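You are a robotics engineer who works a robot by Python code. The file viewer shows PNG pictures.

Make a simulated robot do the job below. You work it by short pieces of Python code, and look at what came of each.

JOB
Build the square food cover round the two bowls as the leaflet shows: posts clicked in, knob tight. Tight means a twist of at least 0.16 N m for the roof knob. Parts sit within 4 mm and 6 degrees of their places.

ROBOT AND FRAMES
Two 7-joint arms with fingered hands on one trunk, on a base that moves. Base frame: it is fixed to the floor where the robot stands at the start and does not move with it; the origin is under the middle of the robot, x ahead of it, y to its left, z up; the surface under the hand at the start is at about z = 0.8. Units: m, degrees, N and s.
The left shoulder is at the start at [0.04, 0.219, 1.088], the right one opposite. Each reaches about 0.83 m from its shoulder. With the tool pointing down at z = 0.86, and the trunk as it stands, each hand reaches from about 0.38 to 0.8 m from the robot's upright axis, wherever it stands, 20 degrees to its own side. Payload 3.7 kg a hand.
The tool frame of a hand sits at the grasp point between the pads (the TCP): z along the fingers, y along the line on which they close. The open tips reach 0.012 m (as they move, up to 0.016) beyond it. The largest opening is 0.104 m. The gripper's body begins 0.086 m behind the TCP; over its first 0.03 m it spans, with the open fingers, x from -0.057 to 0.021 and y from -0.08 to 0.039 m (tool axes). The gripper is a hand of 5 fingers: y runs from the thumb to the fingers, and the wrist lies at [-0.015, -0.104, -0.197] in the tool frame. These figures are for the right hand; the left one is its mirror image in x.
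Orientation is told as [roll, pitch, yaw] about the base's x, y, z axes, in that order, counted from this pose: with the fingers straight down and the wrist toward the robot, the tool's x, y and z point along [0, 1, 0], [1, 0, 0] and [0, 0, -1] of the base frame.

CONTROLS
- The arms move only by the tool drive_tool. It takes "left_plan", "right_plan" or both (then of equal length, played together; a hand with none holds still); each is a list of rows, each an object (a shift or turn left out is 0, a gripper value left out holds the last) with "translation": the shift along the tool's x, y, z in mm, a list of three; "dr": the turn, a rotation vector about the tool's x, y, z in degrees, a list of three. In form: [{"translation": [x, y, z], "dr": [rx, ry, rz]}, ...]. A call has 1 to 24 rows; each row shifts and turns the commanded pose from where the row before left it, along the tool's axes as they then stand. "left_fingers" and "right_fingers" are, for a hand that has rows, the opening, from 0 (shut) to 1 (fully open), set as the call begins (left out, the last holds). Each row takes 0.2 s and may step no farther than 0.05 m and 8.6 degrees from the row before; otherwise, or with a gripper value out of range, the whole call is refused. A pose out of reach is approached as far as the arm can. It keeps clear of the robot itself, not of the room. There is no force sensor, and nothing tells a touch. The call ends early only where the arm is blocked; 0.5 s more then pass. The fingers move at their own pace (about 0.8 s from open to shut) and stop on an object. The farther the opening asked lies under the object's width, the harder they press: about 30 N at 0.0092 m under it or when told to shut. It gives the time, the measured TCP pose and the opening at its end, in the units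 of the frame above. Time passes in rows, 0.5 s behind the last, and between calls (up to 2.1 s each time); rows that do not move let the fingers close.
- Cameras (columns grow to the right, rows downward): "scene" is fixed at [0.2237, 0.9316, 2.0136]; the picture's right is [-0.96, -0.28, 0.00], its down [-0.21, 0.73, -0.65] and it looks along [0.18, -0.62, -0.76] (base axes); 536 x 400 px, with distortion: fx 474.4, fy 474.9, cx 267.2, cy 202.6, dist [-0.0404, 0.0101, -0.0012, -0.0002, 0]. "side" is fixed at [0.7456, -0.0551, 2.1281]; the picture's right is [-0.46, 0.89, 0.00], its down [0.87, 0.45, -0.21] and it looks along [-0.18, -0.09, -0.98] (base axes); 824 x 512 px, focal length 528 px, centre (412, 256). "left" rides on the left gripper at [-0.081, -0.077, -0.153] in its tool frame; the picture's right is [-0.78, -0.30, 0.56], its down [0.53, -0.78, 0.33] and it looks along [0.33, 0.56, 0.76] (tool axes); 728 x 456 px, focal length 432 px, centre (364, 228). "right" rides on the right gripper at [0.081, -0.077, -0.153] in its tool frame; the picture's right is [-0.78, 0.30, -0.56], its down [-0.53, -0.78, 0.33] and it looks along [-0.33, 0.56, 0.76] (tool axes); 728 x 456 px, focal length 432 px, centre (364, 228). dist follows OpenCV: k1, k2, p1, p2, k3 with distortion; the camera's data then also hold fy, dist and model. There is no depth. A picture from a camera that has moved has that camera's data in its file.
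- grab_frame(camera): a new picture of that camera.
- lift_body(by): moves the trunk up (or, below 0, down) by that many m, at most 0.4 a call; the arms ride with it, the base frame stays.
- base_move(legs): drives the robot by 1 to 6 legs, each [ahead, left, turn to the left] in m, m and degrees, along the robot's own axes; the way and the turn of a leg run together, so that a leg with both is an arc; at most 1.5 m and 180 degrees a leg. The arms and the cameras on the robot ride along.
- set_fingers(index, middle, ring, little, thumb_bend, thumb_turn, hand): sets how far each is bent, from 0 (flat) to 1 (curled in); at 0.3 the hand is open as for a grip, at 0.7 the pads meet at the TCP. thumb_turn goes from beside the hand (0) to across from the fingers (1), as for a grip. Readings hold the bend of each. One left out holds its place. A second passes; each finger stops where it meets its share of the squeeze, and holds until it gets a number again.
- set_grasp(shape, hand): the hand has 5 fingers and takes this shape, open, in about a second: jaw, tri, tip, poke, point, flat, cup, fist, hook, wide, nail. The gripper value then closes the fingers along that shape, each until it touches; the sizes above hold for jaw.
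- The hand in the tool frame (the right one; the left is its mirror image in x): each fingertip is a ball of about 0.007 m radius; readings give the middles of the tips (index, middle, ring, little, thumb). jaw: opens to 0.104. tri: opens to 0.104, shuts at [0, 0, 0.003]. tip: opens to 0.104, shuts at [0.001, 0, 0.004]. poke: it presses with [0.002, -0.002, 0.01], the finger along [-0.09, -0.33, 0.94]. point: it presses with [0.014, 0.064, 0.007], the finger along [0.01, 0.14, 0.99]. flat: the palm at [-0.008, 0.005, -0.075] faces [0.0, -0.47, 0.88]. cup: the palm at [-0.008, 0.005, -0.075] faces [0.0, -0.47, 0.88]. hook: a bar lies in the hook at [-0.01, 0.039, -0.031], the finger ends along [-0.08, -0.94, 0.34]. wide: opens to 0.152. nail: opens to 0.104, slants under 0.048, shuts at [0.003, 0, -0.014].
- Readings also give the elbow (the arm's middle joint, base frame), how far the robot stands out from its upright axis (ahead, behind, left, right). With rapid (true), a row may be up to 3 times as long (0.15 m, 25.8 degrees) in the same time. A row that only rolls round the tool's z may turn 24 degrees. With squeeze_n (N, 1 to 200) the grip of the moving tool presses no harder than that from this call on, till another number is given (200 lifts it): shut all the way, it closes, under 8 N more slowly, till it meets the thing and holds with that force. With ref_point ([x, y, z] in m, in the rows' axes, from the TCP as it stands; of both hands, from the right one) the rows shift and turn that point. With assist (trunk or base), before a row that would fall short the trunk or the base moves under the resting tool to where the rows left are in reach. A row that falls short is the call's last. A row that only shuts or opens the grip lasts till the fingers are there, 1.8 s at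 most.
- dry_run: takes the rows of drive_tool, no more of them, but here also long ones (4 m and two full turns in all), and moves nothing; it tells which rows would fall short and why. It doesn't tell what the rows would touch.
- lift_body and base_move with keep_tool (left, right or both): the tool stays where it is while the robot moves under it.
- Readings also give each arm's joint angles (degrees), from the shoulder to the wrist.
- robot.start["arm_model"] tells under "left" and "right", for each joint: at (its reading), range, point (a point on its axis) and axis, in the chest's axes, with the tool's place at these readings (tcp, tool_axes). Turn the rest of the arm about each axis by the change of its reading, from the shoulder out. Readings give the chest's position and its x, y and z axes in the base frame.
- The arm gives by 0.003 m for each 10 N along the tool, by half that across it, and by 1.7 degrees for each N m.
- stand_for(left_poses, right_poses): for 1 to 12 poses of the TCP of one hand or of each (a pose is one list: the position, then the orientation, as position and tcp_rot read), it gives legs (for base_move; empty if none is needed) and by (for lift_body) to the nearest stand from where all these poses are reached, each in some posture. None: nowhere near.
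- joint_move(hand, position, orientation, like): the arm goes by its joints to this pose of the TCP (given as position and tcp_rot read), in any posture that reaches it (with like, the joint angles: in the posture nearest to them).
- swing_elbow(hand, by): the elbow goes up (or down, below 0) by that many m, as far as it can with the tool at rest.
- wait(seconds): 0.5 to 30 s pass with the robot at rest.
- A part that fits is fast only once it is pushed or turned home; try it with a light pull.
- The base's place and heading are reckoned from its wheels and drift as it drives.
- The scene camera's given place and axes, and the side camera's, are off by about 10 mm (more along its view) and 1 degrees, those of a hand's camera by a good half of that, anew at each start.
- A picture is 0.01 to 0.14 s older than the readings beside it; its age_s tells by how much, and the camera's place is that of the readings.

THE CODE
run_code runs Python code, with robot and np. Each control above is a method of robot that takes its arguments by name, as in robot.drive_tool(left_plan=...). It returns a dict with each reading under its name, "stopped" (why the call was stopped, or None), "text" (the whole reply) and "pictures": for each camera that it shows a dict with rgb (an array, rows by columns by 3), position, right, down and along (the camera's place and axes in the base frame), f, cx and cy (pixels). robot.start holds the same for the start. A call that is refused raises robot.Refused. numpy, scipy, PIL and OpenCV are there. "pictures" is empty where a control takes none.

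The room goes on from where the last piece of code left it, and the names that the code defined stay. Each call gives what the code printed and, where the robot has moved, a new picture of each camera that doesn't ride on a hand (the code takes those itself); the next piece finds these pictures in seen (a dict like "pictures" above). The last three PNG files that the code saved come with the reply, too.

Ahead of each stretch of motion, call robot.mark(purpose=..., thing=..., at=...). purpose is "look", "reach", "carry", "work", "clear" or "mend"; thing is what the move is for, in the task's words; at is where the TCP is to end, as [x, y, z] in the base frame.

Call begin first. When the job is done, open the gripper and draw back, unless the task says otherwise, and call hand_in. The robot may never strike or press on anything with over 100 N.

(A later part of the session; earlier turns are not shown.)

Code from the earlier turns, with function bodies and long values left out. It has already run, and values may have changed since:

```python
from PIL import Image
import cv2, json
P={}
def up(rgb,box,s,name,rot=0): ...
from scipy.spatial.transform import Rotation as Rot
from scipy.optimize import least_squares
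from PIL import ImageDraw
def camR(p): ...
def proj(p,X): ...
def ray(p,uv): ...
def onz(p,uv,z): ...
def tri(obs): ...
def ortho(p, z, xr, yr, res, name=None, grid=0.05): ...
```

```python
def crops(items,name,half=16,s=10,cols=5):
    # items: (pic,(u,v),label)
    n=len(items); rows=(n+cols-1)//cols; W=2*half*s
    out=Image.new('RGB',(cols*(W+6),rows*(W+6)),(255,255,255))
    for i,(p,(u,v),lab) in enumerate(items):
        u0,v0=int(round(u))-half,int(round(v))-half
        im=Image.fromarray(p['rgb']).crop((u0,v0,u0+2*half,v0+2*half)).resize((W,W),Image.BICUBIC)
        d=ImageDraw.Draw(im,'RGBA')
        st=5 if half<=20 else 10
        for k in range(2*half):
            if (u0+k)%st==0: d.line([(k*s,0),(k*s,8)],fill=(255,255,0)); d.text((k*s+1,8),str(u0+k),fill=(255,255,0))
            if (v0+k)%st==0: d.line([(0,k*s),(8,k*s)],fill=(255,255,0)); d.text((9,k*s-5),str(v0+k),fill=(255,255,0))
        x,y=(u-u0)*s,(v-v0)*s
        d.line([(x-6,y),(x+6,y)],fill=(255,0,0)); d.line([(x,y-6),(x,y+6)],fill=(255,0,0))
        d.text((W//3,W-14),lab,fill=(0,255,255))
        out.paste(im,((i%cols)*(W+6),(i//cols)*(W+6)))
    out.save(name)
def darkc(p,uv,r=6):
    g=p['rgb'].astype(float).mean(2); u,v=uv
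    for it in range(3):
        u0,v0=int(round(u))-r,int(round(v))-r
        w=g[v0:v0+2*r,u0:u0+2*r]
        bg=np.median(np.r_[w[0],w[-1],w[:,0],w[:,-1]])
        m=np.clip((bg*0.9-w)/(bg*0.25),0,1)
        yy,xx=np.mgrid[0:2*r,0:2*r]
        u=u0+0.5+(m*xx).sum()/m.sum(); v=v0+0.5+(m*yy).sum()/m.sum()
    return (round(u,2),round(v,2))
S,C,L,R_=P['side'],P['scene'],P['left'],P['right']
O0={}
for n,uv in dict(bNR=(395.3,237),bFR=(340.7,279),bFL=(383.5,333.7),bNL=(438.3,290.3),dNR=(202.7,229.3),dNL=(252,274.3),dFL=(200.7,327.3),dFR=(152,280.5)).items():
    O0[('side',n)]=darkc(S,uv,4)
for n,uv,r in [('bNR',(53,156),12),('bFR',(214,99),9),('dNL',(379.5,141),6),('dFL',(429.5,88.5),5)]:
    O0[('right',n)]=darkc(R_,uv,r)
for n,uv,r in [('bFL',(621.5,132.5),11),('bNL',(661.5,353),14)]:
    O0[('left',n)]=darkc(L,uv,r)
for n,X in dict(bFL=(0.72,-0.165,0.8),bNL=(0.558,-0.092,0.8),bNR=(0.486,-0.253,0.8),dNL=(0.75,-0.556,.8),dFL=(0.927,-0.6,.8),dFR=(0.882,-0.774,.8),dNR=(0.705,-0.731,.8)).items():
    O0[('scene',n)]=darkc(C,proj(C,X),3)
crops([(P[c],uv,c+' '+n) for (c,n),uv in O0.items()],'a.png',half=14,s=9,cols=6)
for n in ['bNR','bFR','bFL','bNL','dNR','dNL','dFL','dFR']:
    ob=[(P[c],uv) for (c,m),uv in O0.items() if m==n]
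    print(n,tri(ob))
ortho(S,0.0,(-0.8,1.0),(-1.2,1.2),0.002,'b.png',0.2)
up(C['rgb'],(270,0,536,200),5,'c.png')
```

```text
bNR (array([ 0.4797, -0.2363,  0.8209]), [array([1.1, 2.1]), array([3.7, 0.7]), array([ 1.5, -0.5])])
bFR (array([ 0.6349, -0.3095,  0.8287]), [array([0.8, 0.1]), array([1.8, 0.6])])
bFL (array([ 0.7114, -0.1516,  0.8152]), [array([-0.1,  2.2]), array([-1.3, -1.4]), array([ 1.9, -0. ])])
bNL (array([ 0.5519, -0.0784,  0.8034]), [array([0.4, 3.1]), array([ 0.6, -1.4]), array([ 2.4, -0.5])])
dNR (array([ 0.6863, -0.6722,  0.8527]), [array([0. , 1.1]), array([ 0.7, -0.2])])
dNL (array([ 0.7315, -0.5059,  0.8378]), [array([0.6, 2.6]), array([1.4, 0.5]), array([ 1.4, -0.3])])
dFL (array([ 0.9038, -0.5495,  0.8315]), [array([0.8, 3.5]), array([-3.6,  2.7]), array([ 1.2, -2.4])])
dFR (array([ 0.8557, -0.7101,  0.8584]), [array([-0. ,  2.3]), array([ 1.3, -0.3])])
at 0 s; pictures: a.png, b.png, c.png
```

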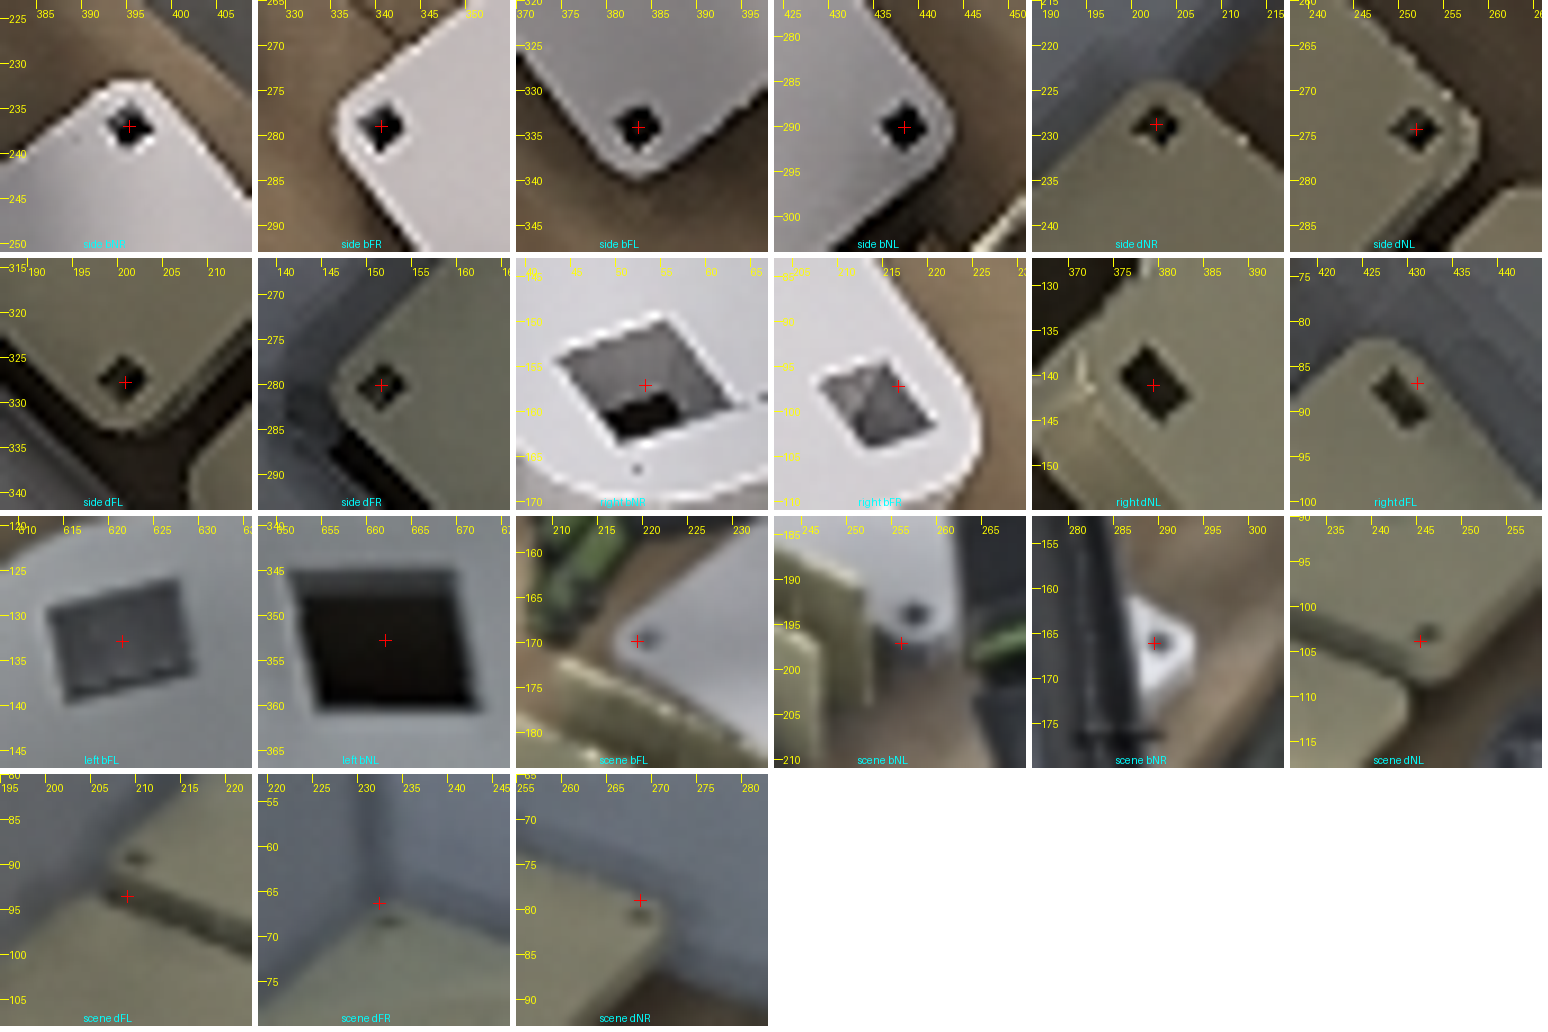

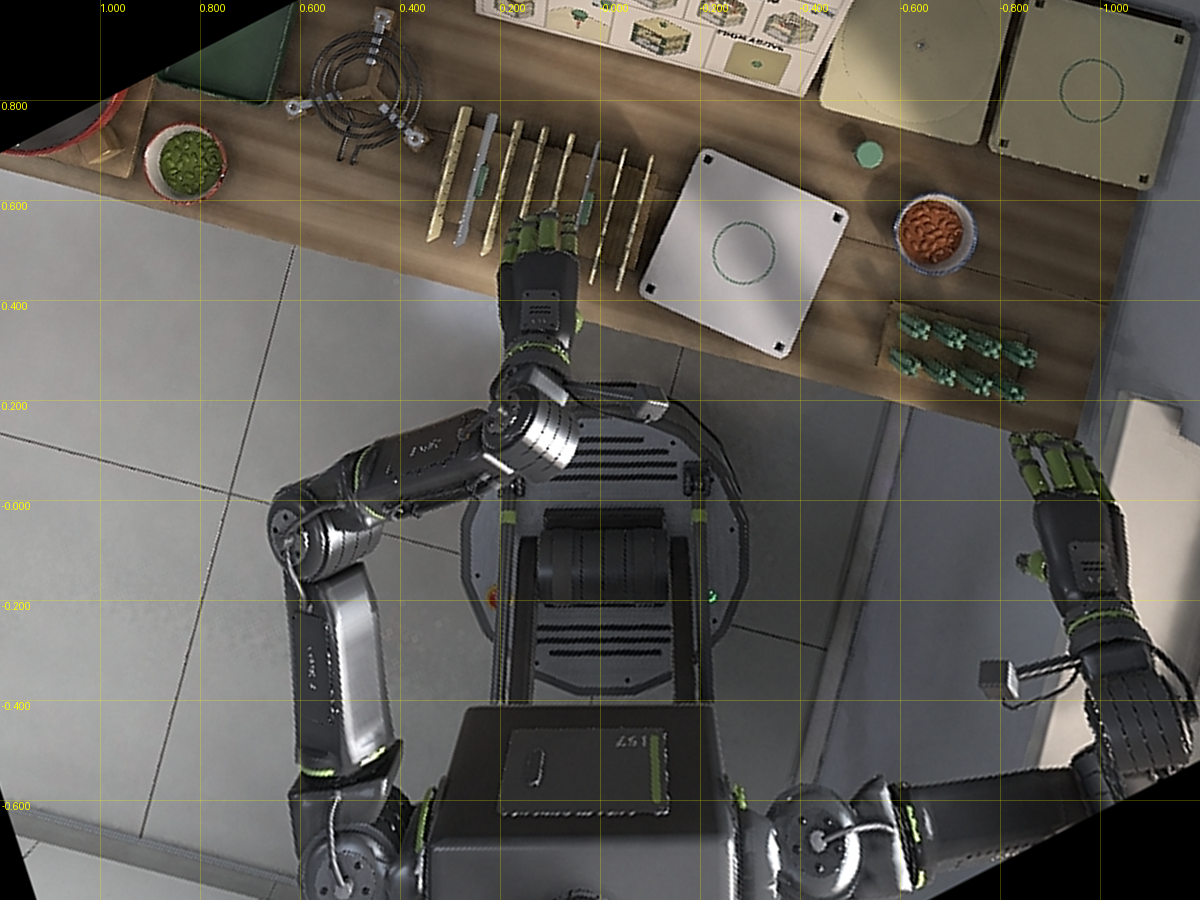

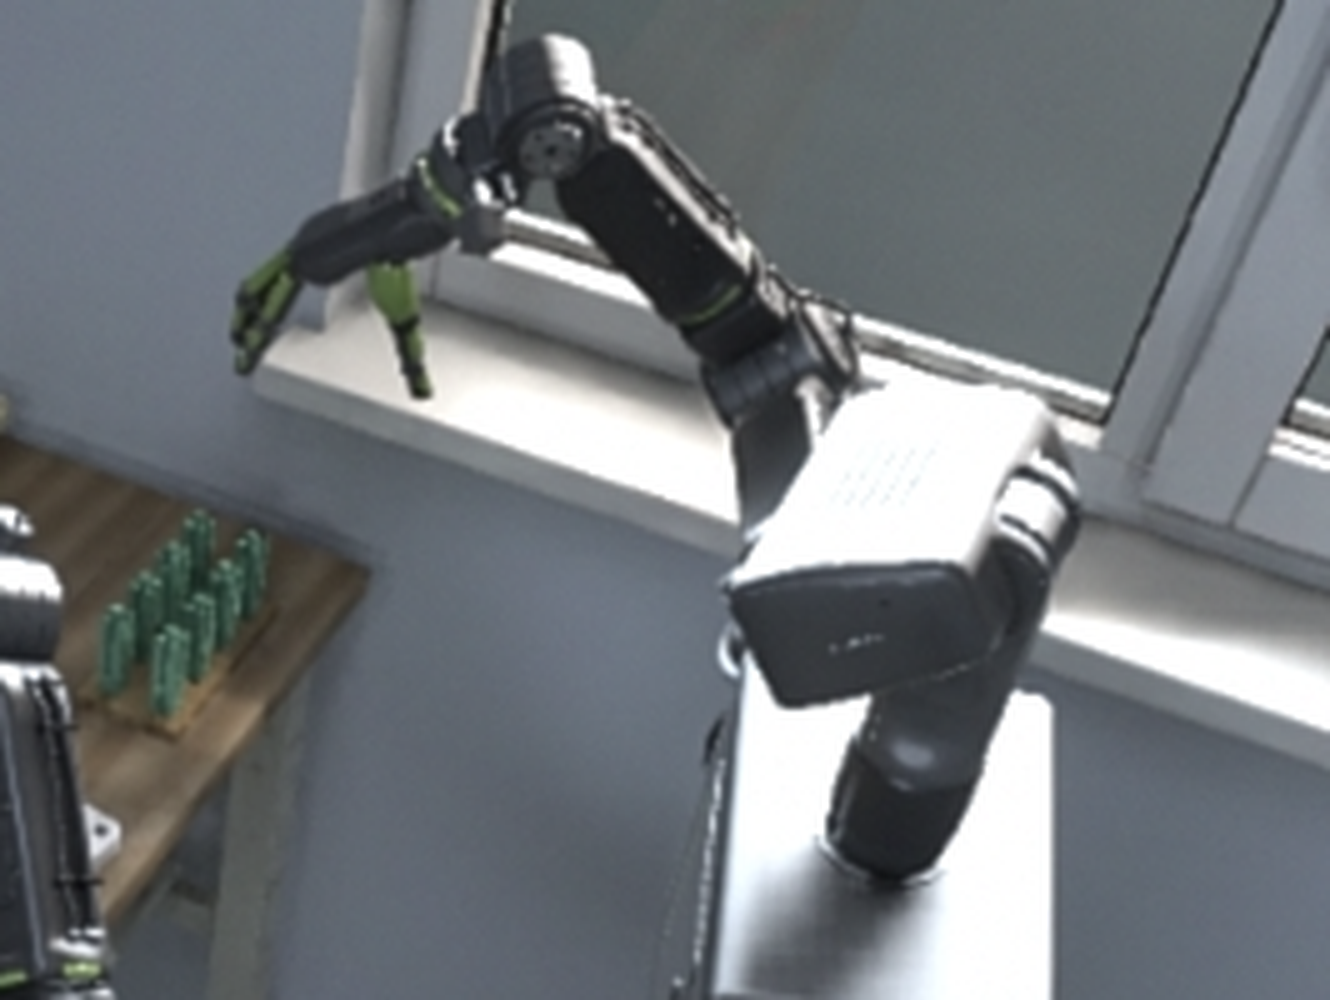

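```python
O0[('right','bNR')]=(52.8,156.6);O0[('right','bFR')]=(214.3,99.3);O0[('right','dFL')]=(429.3,88.4)
O0[('scene','bFL')]=(220.3,169.6);O0[('scene','bNL')]=(257.6,193.8);O0[('scene','bNR')]=(290.1,166.1);O0[('scene','dNL')]=(246.3,103.1)
O0[('scene','dFL')]=(210,89.3);O0[('scene','dFR')]=(233.5,68.3);O0[('scene','dNR')]=(268.7,80.6)
O0[('left','bFL')]=(621.4,132.8);O0[('left','bNL')]=(661.7,352.9)
more={('side','knob'):(312,299.5),('right','knob'):(272,79.5),('scene','knob'):tuple(proj(C,(0.731,-0.375,0.8))),
('side','stud'):(262,336),('right','stud'):(354,37),('scene','stud'):tuple(proj(C,(0.882,-0.468,0.8))),
('side','lfR'):(327,340.5),('right','lfR'):(240.5,18.5),('scene','lfR'):(212.3,146),('left','lfR'):(702,1),
('side','lfL'):(454.5,458.5),('scene','lfL'):(136.8,222.3),('left','lfL'):(325,172),
('side','lfTR'):(253,393.5),('scene','lfTR'):(170,74.5),
('side','rkNL'):(358.5,209),('right','rkNL'):(162.3,254),('scene','rkNL'):(304,147),
('side','rkFL'):(337.5,231.5),('right','rkFL'):(223,203.5),
('side','p1F'):(407.5,348.5),('left','p1F'):(523.5,147.5),('side','p1N'):(453,297),('left','p1N'):(588,362),
('side','p2F'):(418,358),('left','p2F'):(483,163.5),('side','p2N'):(463.5,305.5),('left','p2N'):(533,369.5),
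('scene','p1F'):(211,172)}
crops([(P[c],uv,c+' '+n) for (c,n),uv in more.items()],'a.png',half=14,s=9,cols=6)
```

```text
at 0 s; pictures: a.png
```

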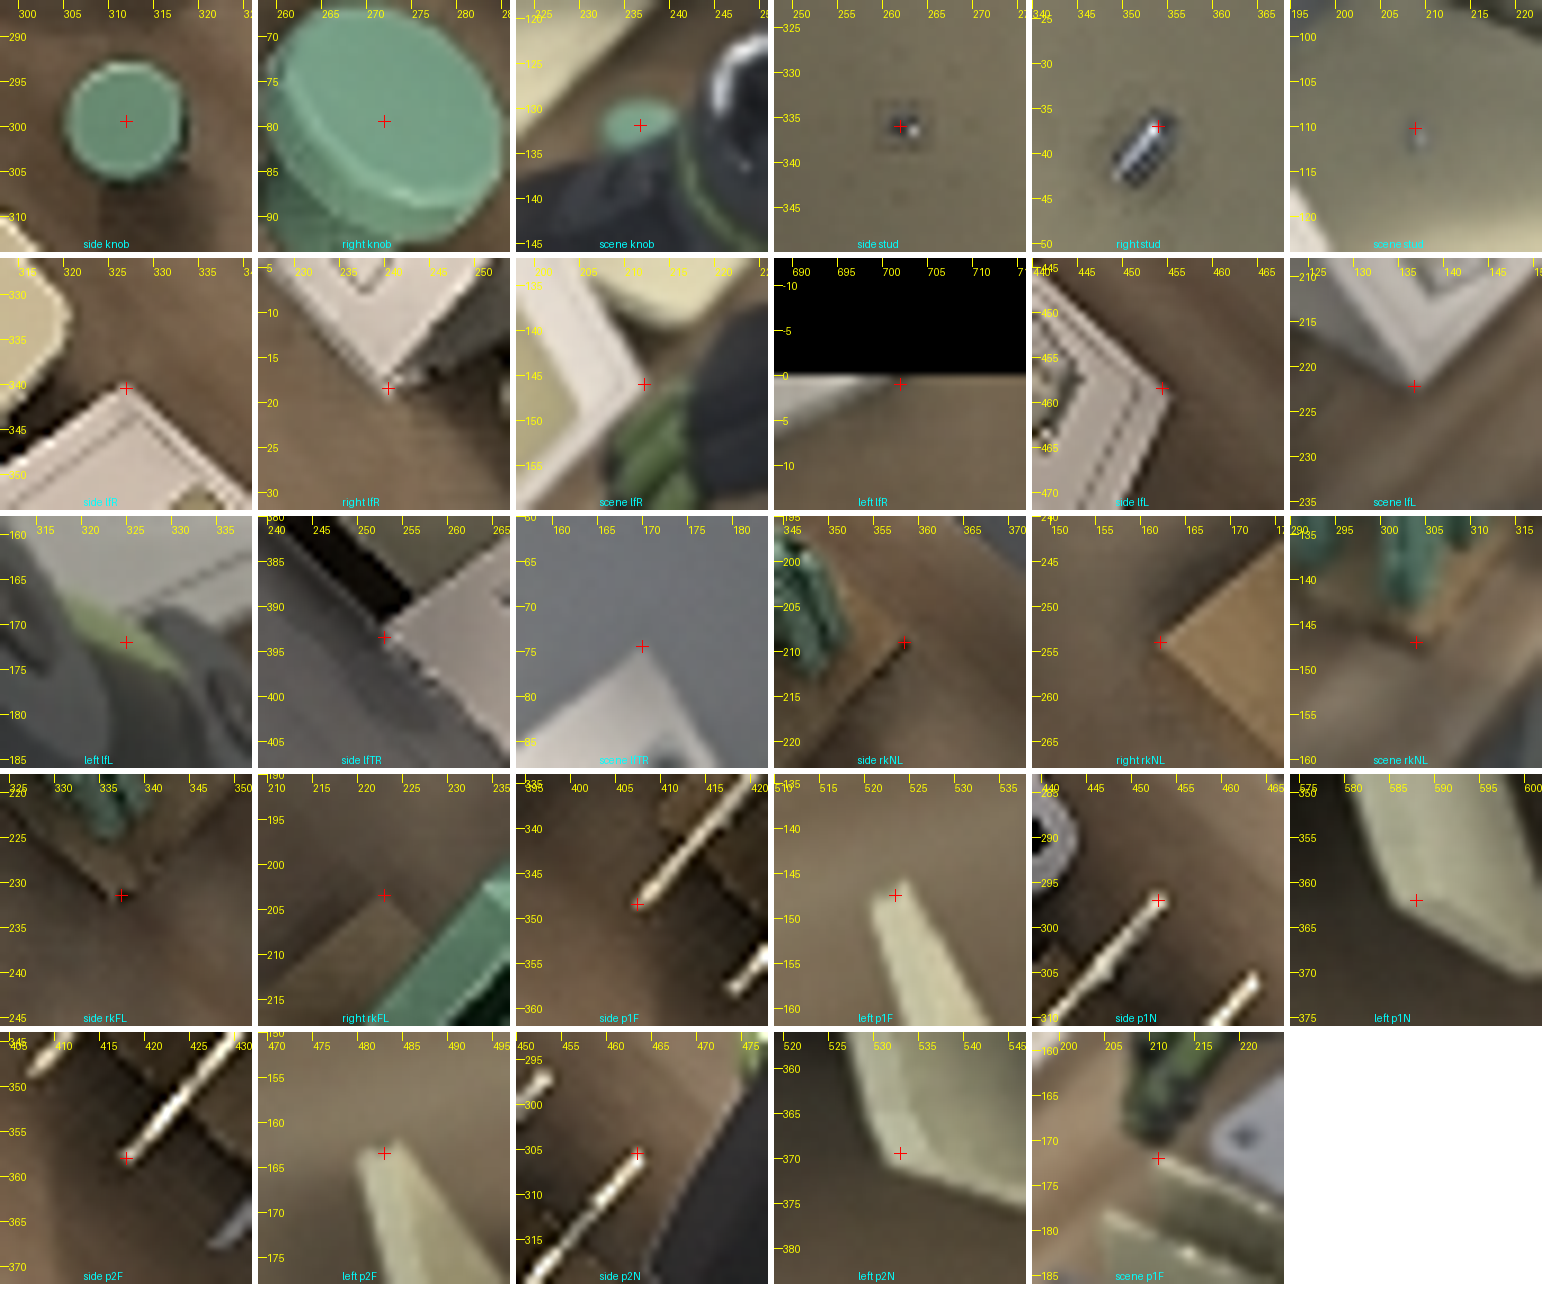

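```python
O0.update(more)
for k in [('left','lfR'),('left','lfL')]: O0.pop(k)
O0[('scene','knob')]=(236.8,131.4);O0[('side','stud')]=(262.2,336.2);O0[('scene','stud')]=(209.3,109.8);O0[('side','p2N')]=(463.8,305.7)
O0[('right','knob')]=(272.3,77.8);O0[('side','knob')]=(311.8,299.3);O0[('scene','p1F')]=(210.8,172)
PIC={c+'0':dict(P[c],cam=c) for c in P}
OBS=[(c+'0',n,uv,0.5 if n[0] in 'bd' else 0.9) for (c,n),uv in O0.items()]
CAL={c:np.zeros(6) for c in P}
def cal(p,c=None):
    c=CAL[p['cam']] if c is None else c
    R=camR(p); 
    U,_,Vt=np.linalg.svd(R); R=U@Vt
    R2=Rot.from_rotvec(c[3:]).as_matrix().T@R
    q=dict(p); q['position']=p['position']+R.T@c[:3]; q['right'],q['down'],q['along']=R2
    return q
def Rz(a): return Rot.from_euler('z',a,degrees=True).as_matrix()
SG=dict(NR=(-1,-1),FR=(1,-1),FL=(1,1),NL=(-1,1))
def sq(par,h,k): return np.array(par[:3])+Rz(par[3])@np.array([SG[k][0]*h,SG[k][1]*h,0])
def BA():
    global CAL,PT,BASE,DECK,HP
    free=sorted({n for _,n,_,_ in OBS if not(n[0] in 'bd' and n[1:] in SG)})
    x0=[CAL[c] for c in CAL]+[BASE,DECK,[HP]]
    for n in free: x0.append(tri([(cal(PIC[p]),uv) for p,m,uv,_ in OBS if m==n])[0])
    x0=np.concatenate(x0)
    def un(x):
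        cl={c:x[6*i:6*i+6] for i,c in enumerate(CAL)}
        b,d,h=x[24:28],x[28:32],x[32]
        pt={n:x[33+3*i:36+3*i] for i,n in enumerate(free)}
        for k in SG: pt['b'+k]=sq(b,h,k); pt['d'+k]=sq(d,h,k)
        return cl,b,d,h,pt
    def res(x):
        cl,b,d,h,pt=un(x); cp={k:cal(p,cl[p['cam']]) for k,p in PIC.items()}
        r=[(proj(cp[p],pt[n])-uv)/s for p,n,uv,s in OBS]
        for c in cl:
            k=1 if c in('scene','side') else 0.55
            r.append(cl[c]/(k*np.array([.007,.007,.012,.011,.011,.011])))
        return np.concatenate(r)
    s=least_squares(res,x0,loss='soft_l1',f_scale=2,x_scale='jac')
    CAL,BASE,DECK,HP,PT=un(s.x)
    sd=np.sqrt(np.diag(np.linalg.inv(s.jac.T@s.jac)))
    for c in CAL: print(c,CAL[c][:3]*1000,np.degrees(CAL[c][3:]))
    print('base',BASE,sd[24:28],'\ndeck',DECK,sd[28:32],'\nh',HP,sd[32])
    r=res(s.x)
    for i,(p,n,uv,sg) in enumerate(OBS):
        if np.abs(r[2*i:2*i+2]).max()>1.8: print('  res',p,n,r[2*i:2*i+2]*sg)
BASE=np.array([0.595,-0.19,0.815,-24]);DECK=np.array([0.8,-0.61,0.84,-14]);HP=0.087
BA()
for n in PT: print(n,PT[n])
```

```text
scene [-3.568   0.0021  2.7472] [-0.0635  0.2634  0.1544]
side [ 0.5305 -1.9549  0.3728] [-0.3266  0.2169  0.3789]
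left [-0.7166 -0.0012  1.441 ] [-0.1535 -0.1519 -0.2113]
right [ 0.3317  1.0944 -1.0843] [ 0.0325  0.0143 -0.1071]
base [  0.5935  -0.1907   0.8192 -24.7295] [0.0039 0.0032 0.0055 0.2458] 
deck [  0.7887  -0.6094   0.8413 -14.7216] [0.0053 0.005  0.006  0.3039] 
h 0.08710504789022364 0.0006637158441076767
knob [ 0.713  -0.3439  0.8265]
lfL [0.8935 0.137  0.8019]
lfR [ 0.7858 -0.2677  0.8043]
lfTR [ 0.9318 -0.3051  1.0645]
p1F [ 0.7145 -0.0788  0.8732]
p1N [ 0.5572 -0.0356  0.8699]
p2F [ 0.7234 -0.0467  0.8731]
p2N [ 0.5654 -0.0043  0.8766]
rkFL [ 0.5314 -0.3756  0.8135]
rkNL [ 0.4529 -0.3543  0.8085]
stud [ 0.8441 -0.4011  0.8573]
bNR [ 0.478  -0.2334  0.8192]
dNR [ 0.6824 -0.6715  0.8413]
bFR [ 0.6362 -0.3063  0.8192]
dFR [ 0.8509 -0.7157  0.8413]
bFL [ 0.7091 -0.148   0.8192]
dFL [ 0.8951 -0.5473  0.8413]
bNL [ 0.5509 -0.0751  0.8192]
dNL [ 0.7266 -0.503   0.8413]
at 0 s; pictures: none, as the robot has not moved
```

```python
R0=np.array([[0,1,0],[1,0,0],[0,0,-1.]]).T
def Rrpy(rpy): return Rot.from_euler('xyz',rpy,degrees=True).as_matrix()@R0
def rpyR(R): return Rot.from_matrix(R@R0.T).as_euler('xyz',degrees=True)
AM=robot.start['arm_model']
def fk(h,q):
    m=AM[h]; R=np.eye(3); t=np.zeros(3); pts=[]
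    for i in range(7):
        p=np.array(m['point'][i]); a=np.array(m['axis'][i]); a=a/np.linalg.norm(a)
        pts.append(R@p+t)
        Ri=Rot.from_rotvec(a*np.radians(q[i]-m['at'][i])).as_matrix()
        t=t+R@(p-Ri@p); R=R@Ri
    return R@np.array(m['tcp'])+t, R@np.array(m['tool_axes']).T, np.array(pts)
def ik(h,pos,R,chest,q0,elbow=None,w=1e-4):
    cp,cR=chest; pos=cR.T@(np.array(pos)-cp); R=cR.T@R; rg=np.array(AM[h]['range'])
    def f(q):
        p,Rq,pts=fk(h,q)
        r=[p-pos,0.2*Rot.from_matrix(Rq@R.T).as_rotvec(),w*np.radians(q-q0)]
        if elbow is not None: r.append(0.01*(pts[3]-cR.T@(np.array(elbow)-cp)))
        return np.concatenate(r)
    s=least_squares(f,np.clip(q0,rg[:,0]+3.1,rg[:,1]-3.1),bounds=(rg[:,0]+3,rg[:,1]-3),max_nfev=60)
    p,Rq,pts=fk(h,s.x)
    return s.x,np.linalg.norm(f(s.x)[:6]),pts@cR.T+cp
TA=-14.5
def uv2(u,v,z=0): return Rz(TA)@np.array([u,v,z])
def touv(X): return Rz(-TA)@np.array(X)
cS,cC,cL,cR_=[cal(PIC[k]) for k in('side0','scene0','left0','right0')]
crops([(S,(244,135),'sill'),(C,(320,75),'sill'),(S,(256,146),'sill2'),(S,(234,92),'recess'),(C,(335,64),'rec'),(C,(344,114),'tab'),(S,(296,141),'tab'),(C,(356,58),'frame')],'a.png',half=25,s=7,cols=4)
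for n,uv in [('tabNR',(296,141)),('edge',(700,490)),('edge',(560,367)),('rightedge',(215,215)),('back',(145,285))]: print(n,touv(onz(cS,uv,0.802)))
for k in PT: print(k,touv(PT[k]))
for uv in [(356,180),(425,115)]: print('floor',touv(onz(cS,uv,0)))
```

```text
tabNR [ 0.4967 -0.4858  0.802 ]
edge [0.5023 0.8353 0.802 ]
edge [0.4966 0.4127 0.802 ]
rightedge [ 0.7845 -0.5013  0.802 ]
back [ 1.0304 -0.5026  0.802 ]
knob [ 0.7764 -0.1544  0.8265]
lfL [0.8308 0.3563 0.8019]
lfR [ 0.8278 -0.0624  0.8043]
lfTR [ 0.9785 -0.0621  1.0645]
p1F [0.7115 0.1026 0.8732]
p1N [0.5483 0.1051 0.8699]
p2F [0.712  0.1359 0.8731]
p2N [0.5485 0.1374 0.8766]
rkFL [ 0.6085 -0.2306  0.8135]
rkNL [ 0.5272 -0.2296  0.8085]
stud [ 0.9177 -0.177   0.8573]
bNR [ 0.5212 -0.1063  0.8192]
dNR [ 0.8288 -0.4792  0.8413]
bFR [ 0.6926 -0.1372  0.8192]
dFR [ 1.003  -0.4799  0.8413]
bFL [0.7236 0.0342 0.8192]
dFL [ 1.0036 -0.3057  0.8413]
bNL [0.5521 0.0652 0.8192]
dNL [ 0.8294 -0.305   0.8413]
floor [ 0.3128 -0.5466  0.    ]
floor [-0.1048 -0.5224  0.    ]
at 0 s; pictures: a.png
```

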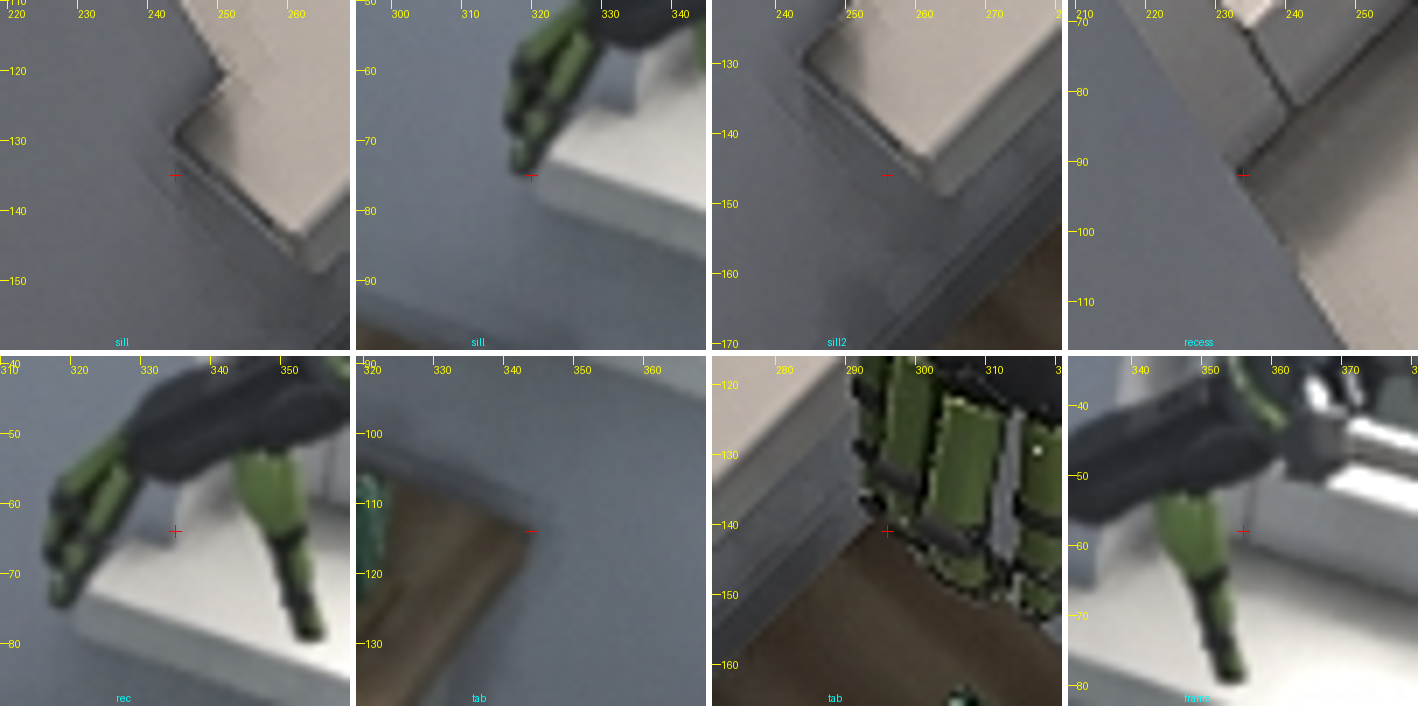

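```python
for a,b in [((261,143),(321,72)),((250.5,121),(334.5,66))]:
    X,e=tri([(cS,a),(cC,b)]); print(touv(X),e)
BY=BASE[3]
def bp(a,b,z): return np.array([BASE[0],BASE[1],0])+Rz(BY)@np.array([a,b,z])
def Rpalmup(yaw,tilt):
    z=Rz(yaw)@np.array([np.cos(np.radians(tilt)),0,-np.sin(np.radians(tilt))]); x=Rz(yaw)@np.array([0,-1,0.]); return np.array([x,np.cross(z,x),z]).T
poses=[('right','postF1',uv2(.55,-.255,.875),Rrpy([0,0,TA])),('right','postF4',uv2(.55,-.39,.875),Rrpy([0,0,TA])),
('right','NR',bp(-HP,-HP,.89),Rrpy([0,0,BY])),('right','NL',bp(-HP,HP,.89),Rrpy([0,0,BY])),('right','FL',bp(HP,HP,.89),Rrpy([0,0,BY])),
('right','NR2',bp(-HP,-HP,1.02),Rrpy([0,0,BY])),('right','NL2',bp(-HP,HP,1.02),Rrpy([0,0,BY])),
('right','door1',uv2(.63,.17,.865),Rrpy([0,0,TA+90])),('right','door2',uv2(.63,.30,.865),Rrpy([0,0,TA+90])),('right','doorpl',bp(-HP,0,1.07),Rrpy([0,0,BY])),
('right','deck',uv2(.835,-.37,.83),Rpalmup(TA-15,20)),('right','deckpl',bp(0,-.08,.92),Rpalmup(BY+90-15,0)),
('right','stud',uv2(.917,-.177,.86),Rrpy([0,-20,TA])),('right','knob',uv2(.776,-.154,.825),Rrpy([0,0,TA])),('right','knobpl',bp(0,0,1.03),Rrpy([0,0,BY+60])),('right','knobpl',bp(0,0,1.03),Rrpy([0,0,BY-40])),
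('left','p1',uv2(.63,.104,.865),Rrpy([0,0,TA-90])),('left','p8',uv2(.63,.335,.865),Rrpy([0,0,TA-90])),
('left','pR',bp(0,-HP,.89),Rrpy([0,0,BY-90])),('left','pL',bp(0,HP,.89),Rrpy([0,0,BY-90])),('left','pB',bp(HP,0,.89),Rrpy([0,0,BY])),('left','pR2',bp(0,-HP,1.06),Rrpy([0,0,BY-90])),
('left','bowl',uv2(.555,.65,.84),Rrpy([0,0,TA])),('left','bowlpl',bp(0,0,.96),Rrpy([0,0,BY]))]
def evalstand(u,v,hd,dz):
    ch=(uv2(u,v,1.088+dz),Rz(hd)); print('STAND',u,v,hd,dz)
    for h,n,p,R in poses:
        sg=1 if h=='left' else -1; best=None
        el=ch[0]+ch[1]@np.array([0.1,sg*0.42,-0.25])
        for q0 in [np.array(AM[h]['at']),np.array([40,30,-30,90,0,-60,0.]),np.array([40,30,-30,90,-90,60,-90.]),np.array([40,30,-30,90,90,60,90.])]:
            q,e,pts=ik(h,p,R,ch,q0,el)
            q,e,pts=ik(h,p,R,ch,q)
            if best is None or e<best[1]-1e-4: best=(q,e,pts)
        q,e,pts=best
        print(f'{h:5} {n:7} e={e*1000:5.1f}',np.round(q).astype(int),'elbow',np.round(touv(pts[3]),2))
evalstand(0.14,0.04,TA,0.05)
```

```text
[ 0.5873 -0.4585  0.9803] [array([0. , 0.9]), array([ 0.5, -0.2])]
[ 0.5622 -0.518   0.9799] [array([-0. , -0.3]), array([-0.2,  0.1])]
STAND 0.14 0.04 -14.5 0.05
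right postF1  e=  0.0 [  8  38   2 131  34 -96  23] elbow [ 0.24 -0.37  0.9 ]
right postF4  e=  0.0 [ 118   96 -130  116   65  -47   30] elbow [ 0.17 -0.49  1.12]
right NR      e=  0.0 [  46   40  -56  139   29 -112   78] elbow [ 0.37 -0.37  0.97]
right NL      e=  0.0 [  68   11  -80  114   35 -112   97] elbow [ 0.47 -0.22  1.03]
right FL      e=  0.0 [ 56   2 -49  80  12 -96  55] elbow [ 0.45 -0.17  0.97]
right NR2     e=  0.0 [  86   44  -66  137   65 -112   92] elbow [ 0.42 -0.38  1.13]
right NL2     e=  0.0 [  94   11  -78  113   62 -112  103] elbow [ 0.49 -0.22  1.16]
right door1   e=  0.0 [ 58  -4 -50  67  65 -79 -38] elbow [ 0.45 -0.14  0.98]
right door2   e=  8.4 [ 80 -20 -90  38 105 -53 -41] elbow [ 0.47 -0.05  1.09]
right doorpl  e=  0.0 [ 101   26  -73  123   73 -112   99] elbow [ 0.46 -0.3   1.2 ]
right deck    e=  0.0 [  51   33  -36   58   34  -65 -155] elbow [ 0.4  -0.34  0.98]
right deckpl  e=  0.0 [ 14  38  -6 114  79 -76 141] elbow [ 0.26 -0.37  0.9 ]
right stud    e=  0.0 [ 63  14 -39  39  24 -38  20] elbow [ 0.46 -0.24  1.01]
right knob    e=  0.0 [ 48  22 -36  76  26 -73  27] elbow [ 0.41 -0.29  0.95]
right knobpl  e=  0.0 [  62   23  -32  106   63 -101    7] elbow [ 0.45 -0.29  1.01]
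right knobpl  e=  0.0 [ 107   17  -94   98   76 -112  125] elbow [ 0.47 -0.25  1.23]
left  p1      e=  0.0 [ 49  20 -38  85  74 -90 -47] elbow [0.42 0.36 0.95]
left  p8      e=  0.0 [  43   36  -14   76   78 -107  -73] elbow [0.37 0.44 0.96]
left  pR      e=  0.0 [ 62 -10 -50  62  68 -84 -45] elbow [0.46 0.19 1.  ]
left  pL      e=  0.0 [ 57  12 -42  75  76 -93 -53] elbow [0.45 0.31 0.98]
left  pB      e=  0.0 [ 58  -7 -51  73  16 -87  42] elbow [0.45 0.21 0.98]
left  pR2     e=  0.0 [ 81 -14 -42  57  76 -95 -37] elbow [0.48 0.17 1.11]
left  bowl    e=  0.0 [ 17  40  40  79  43 -89 -38] elbow [0.26 0.47 0.92]
left  bowlpl  e=  0.0 [  58   -5  -50   97   18 -109   48] elbow [0.45 0.22 0.98]
at 0 s; pictures: none, as the robot has not moved
```

```python
evalstand(0.13,0.07,TA,0.11)
tops=dict(B1=(249.5,201.7),B2=(282.5,234.7),B3=(314.7,266.7),B4=(345,298.3),F1=(216.3,231.3),F2=(252,266.7),F3=(286.3,299.2),F4=(320,332))
for z in (0.88,0.89):
    for k,uv in tops.items(): print(z,k,touv(onz(cR_,uv,z)))
for uv in [(180.3,256.3),(193.7,268),(212.7,285.7),(225.3,298.7),(245,315.5),(257,327),(274.5,344),(286.5,355)]: print(touv(onz(cR_,uv,0.811)))
up(S['rgb'],(280,155,365,235),13,'a.png')
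```

```text
STAND 0.13 0.07 -14.5 0.11
right postF1  e=  0.0 [  0  38   4 123  33 -82  17] elbow [ 0.19 -0.34  0.95]
right postF4  e=  0.0 [ 120   91 -144  106   64  -33   30] elbow [ 0.18 -0.46  1.19]
right NR      e=  0.0 [  19   35  -36  134   12 -103   57] elbow [ 0.27 -0.32  0.95]
right NL      e=  0.0 [  37    9  -58  113    2 -111   67] elbow [ 0.37 -0.18  0.95]
right FL      e=  0.0 [ 51   6 -49  78  11 -88  55] elbow [ 0.42 -0.17  1.01]
right NR2     e=  0.0 [  61   47  -54  139   48 -112   79] elbow [ 0.37 -0.37  1.1 ]
right NL2     e=  0.0 [  81   16  -78  117   49 -112   98] elbow [ 0.48 -0.22  1.16]
right door1   e=  0.0 [ 54   0 -51  64  66 -75 -46] elbow [ 0.43 -0.13  1.02]
right door2   e=  2.6 [ 74 -20 -90  30 106 -52 -50] elbow [ 0.45 -0.02  1.12]
right doorpl  e=  0.0 [  87   32  -72  129   60 -112   95] elbow [ 0.45 -0.3   1.19]
right deck    e=  0.0 [  53   28  -36   39   37  -52 -165] elbow [ 0.41 -0.29  1.04]
right deckpl  e=  0.0 [ 10  38  -6 104  82 -72 128] elbow [ 0.23 -0.34  0.96]
right stud    e=  3.1 [ 71   8 -69   8  71 -16  -1] elbow [ 0.47 -0.17  1.1 ]
right knob    e=  0.0 [ 46  23 -37  66  27 -62  23] elbow [ 0.39 -0.26  1.  ]
right knobpl  e=  0.0 [ 52  26 -30 106  60 -96  -1] elbow [ 0.41 -0.28  1.04]
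right knobpl  e=  0.0 [  95   22  -91  101   65 -112  123] elbow [ 0.47 -0.25  1.23]
left  p1      e=  0.0 [ 47  16 -43  77  71 -82 -52] elbow [0.41 0.37 1.  ]
left  p8      e=  0.0 [ 41  35 -24  72  79 -96 -76] elbow [0.36 0.47 1.01]
left  pR      e=  0.0 [ 61 -16 -52  46  67 -75 -54] elbow [0.44 0.19 1.06]
left  pL      e=  0.0 [ 55   7 -46  66  73 -86 -59] elbow [0.44 0.32 1.03]
left  pB      e=  0.0 [ 56 -12 -54  60  12 -76  44] elbow [0.43 0.21 1.04]
left  pR2     e=  0.0 [ 77 -18 -45  50  71 -89 -43] elbow [0.46 0.18 1.14]
left  bowl    e=  0.0 [ -4  57  17  79  67 -59 -21] elbow [0.18 0.56 1.03]
left  bowlpl  e=  0.0 [ 52  -7 -54  89  13 -99  49] elbow [0.42 0.24 1.02]
0.88 B1 [ 0.5936 -0.2509  0.88  ]
0.88 B2 [ 0.5935 -0.2946  0.88  ]
0.88 B3 [ 0.5936 -0.3386  0.88  ]
0.88 B4 [ 0.5925 -0.3827  0.88  ]
0.88 F1 [ 0.5488 -0.2508  0.88  ]
0.88 F2 [ 0.5481 -0.2946  0.88  ]
0.88 F3 [ 0.5484 -0.3374  0.88  ]
0.88 F4 [ 0.5481 -0.3818  0.88  ]
0.89 B1 [ 0.5876 -0.2514  0.89  ]
0.89 B2 [ 0.5876 -0.2938  0.89  ]
0.89 B3 [ 0.5876 -0.3367  0.89  ]
0.89 B4 [ 0.5865 -0.3795  0.89  ]
0.89 F1 [ 0.5441 -0.2513  0.89  ]
0.89 F2 [ 0.5434 -0.2938  0.89  ]
0.89 F3 [ 0.5437 -0.3355  0.89  ]
0.89 F4 [ 0.5434 -0.3786  0.89  ]
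[ 0.5364 -0.2426  0.811 ]
[ 0.537  -0.2595  0.811 ]
[ 0.5369 -0.2847  0.811 ]
[ 0.5359 -0.3026  0.811 ]
[ 0.537  -0.3287  0.811 ]
[ 0.5368 -0.3458  0.811 ]
[ 0.5362 -0.3712  0.811 ]
[ 0.5363 -0.3885  0.811 ]
at 0 s; pictures: a.png
```

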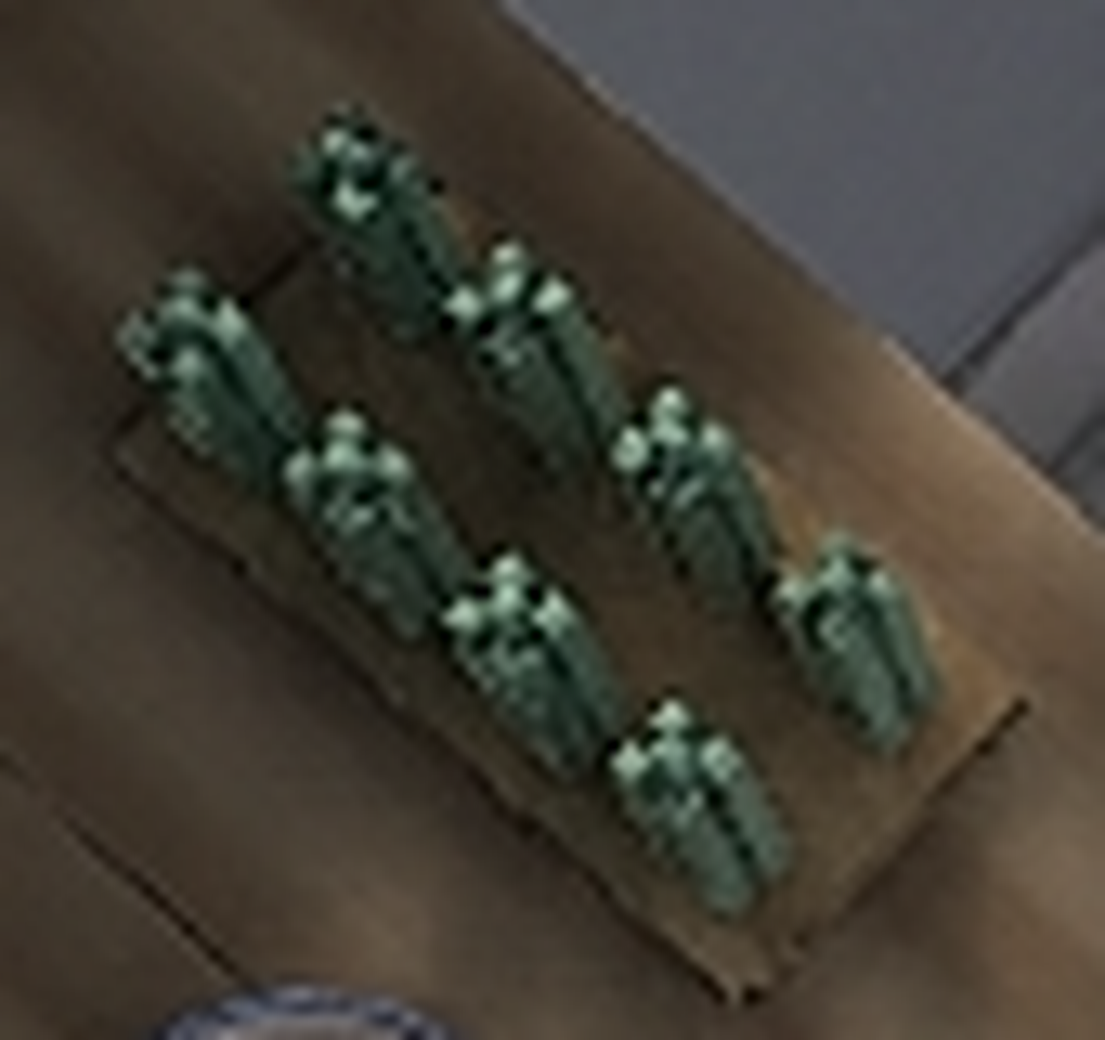

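```python
ST=dict(robot.start); NP=[1]; LOG=[]
def upd(r,show=True):
    global ST
    ST.update({k:v for k,v in r.items() if k!='pictures'}); LOG.append({k:v for k,v in r.items() if k not in('pictures','text')})
    if r.get('stopped'): print('STOPPED',r['stopped'])
    return r
def pose(h): return np.array(ST[h+'_position'],float),Rrpy(ST[h+'_tcp_rot'])
def show(h):
    print(h,'t',ST['clock'],'pos',np.array(ST[h+'_position']),'uv',touv(ST[h+'_position']),'rpy',ST[h+'_tcp_rot'],'gap',ST[h+'_finger_gap'],'\n   q',ST[h+'_joint angles'],'elbow uv',touv(ST[h+'_elbow']),'chest z',ST['chest position'][2])
    print('   bend',ST[h+'_bend'],'tips',(np.array(ST[h+'_fingertips'])*1000).round(1).tolist())
def snap(c,name=None):
    r=robot.grab_frame(camera=c); upd(r)
    p=dict(r['pictures'][c],cam=c); k=name or f'{c}{NP[0]}'; NP[0]+=1
    p['st']={a:b for a,b in ST.items() if a not in('pictures','text','arm_model')}; p['key']=k
    PIC[k]=p; return k
def sv(k,name,s=1.5):
    im=Image.fromarray(PIC[k]['rgb']); im.resize((int(im.width*s),int(im.height*s)),Image.LANCZOS).save(name)
robot.mark(purpose='reach',thing='post',at=list(uv2(0.523,-0.363,1.167)))
r=upd(robot.lift_body(by=0.08))
k1=snap('left','leftA');k2=snap('right','rightA')
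r=upd(robot.base_move(legs=[[0.154,0.051,-14.5]]))
print(r['text'])
snap('left','leftB');snap('right','rightB');snap('side','sideB');snap('scene','sceneB')
sv('leftA','a.png');sv('leftB','b.png',2);sv('rightB','c.png')
```

```text
clock: 3.8
left_position: [0.7377, -0.0931, 1.1091]
left_tcp_rot: [0.1, 0.2, -14.0]
left_finger_gap: 0.1036
left_shape: jaw
left_bend: [0.3, 0.3, 0.3, 0.3, 0.3, 0.97]
left_fingertips: [[-0.0056, 0.0579, 0.0029], [0.0119, 0.0594, 0.0039], [0.0274, 0.0591, 0.0005], [0.0433, 0.0577, -0.0185], [0.0001, -0.0589, 0.0015]]
left_joint angles: [86.4, 9.1, -55.7, 77.8, 44.4, -101.5, 51.3]
left_elbow: [0.5661, 0.1908, 1.1593]
right_position: [0.4227, -0.4796, 1.1678]
right_tcp_rot: [0.0, 0.2, -13.9]
right_finger_gap: 0.1038
right_shape: jaw
right_bend: [0.3, 0.3, 0.3, 0.3, 0.3, 0.97]
right_fingertips: [[0.0058, 0.0582, 0.0033], [-0.0116, 0.0587, 0.0038], [-0.0282, 0.0591, -0.0001], [-0.0434, 0.0574, -0.0195], [-0.0003, -0.0591, 0.0019]]
right_joint angles: [53.1, 83.4, -7.0, 110.7, 87.3, -100.8, 21.7]
right_elbow: [0.1126, -0.5072, 1.1587]
trunk travel left (down, up): [-0.403, 0.069]
robot x, y, heading: [0.1618, 0.0319, -14.0]
stands out: [0.666, 0.341, 0.326, 0.602]
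chest position: [0.1621, 0.0286, 1.1647]
chest axes: [[0.9705, -0.2409, -0.0024], [0.2409, 0.9705, 0.0019], [0.0019, -0.0024, 1.0]]
at 4 s; pictures: scene, side, a.png, b.png, c.png
```

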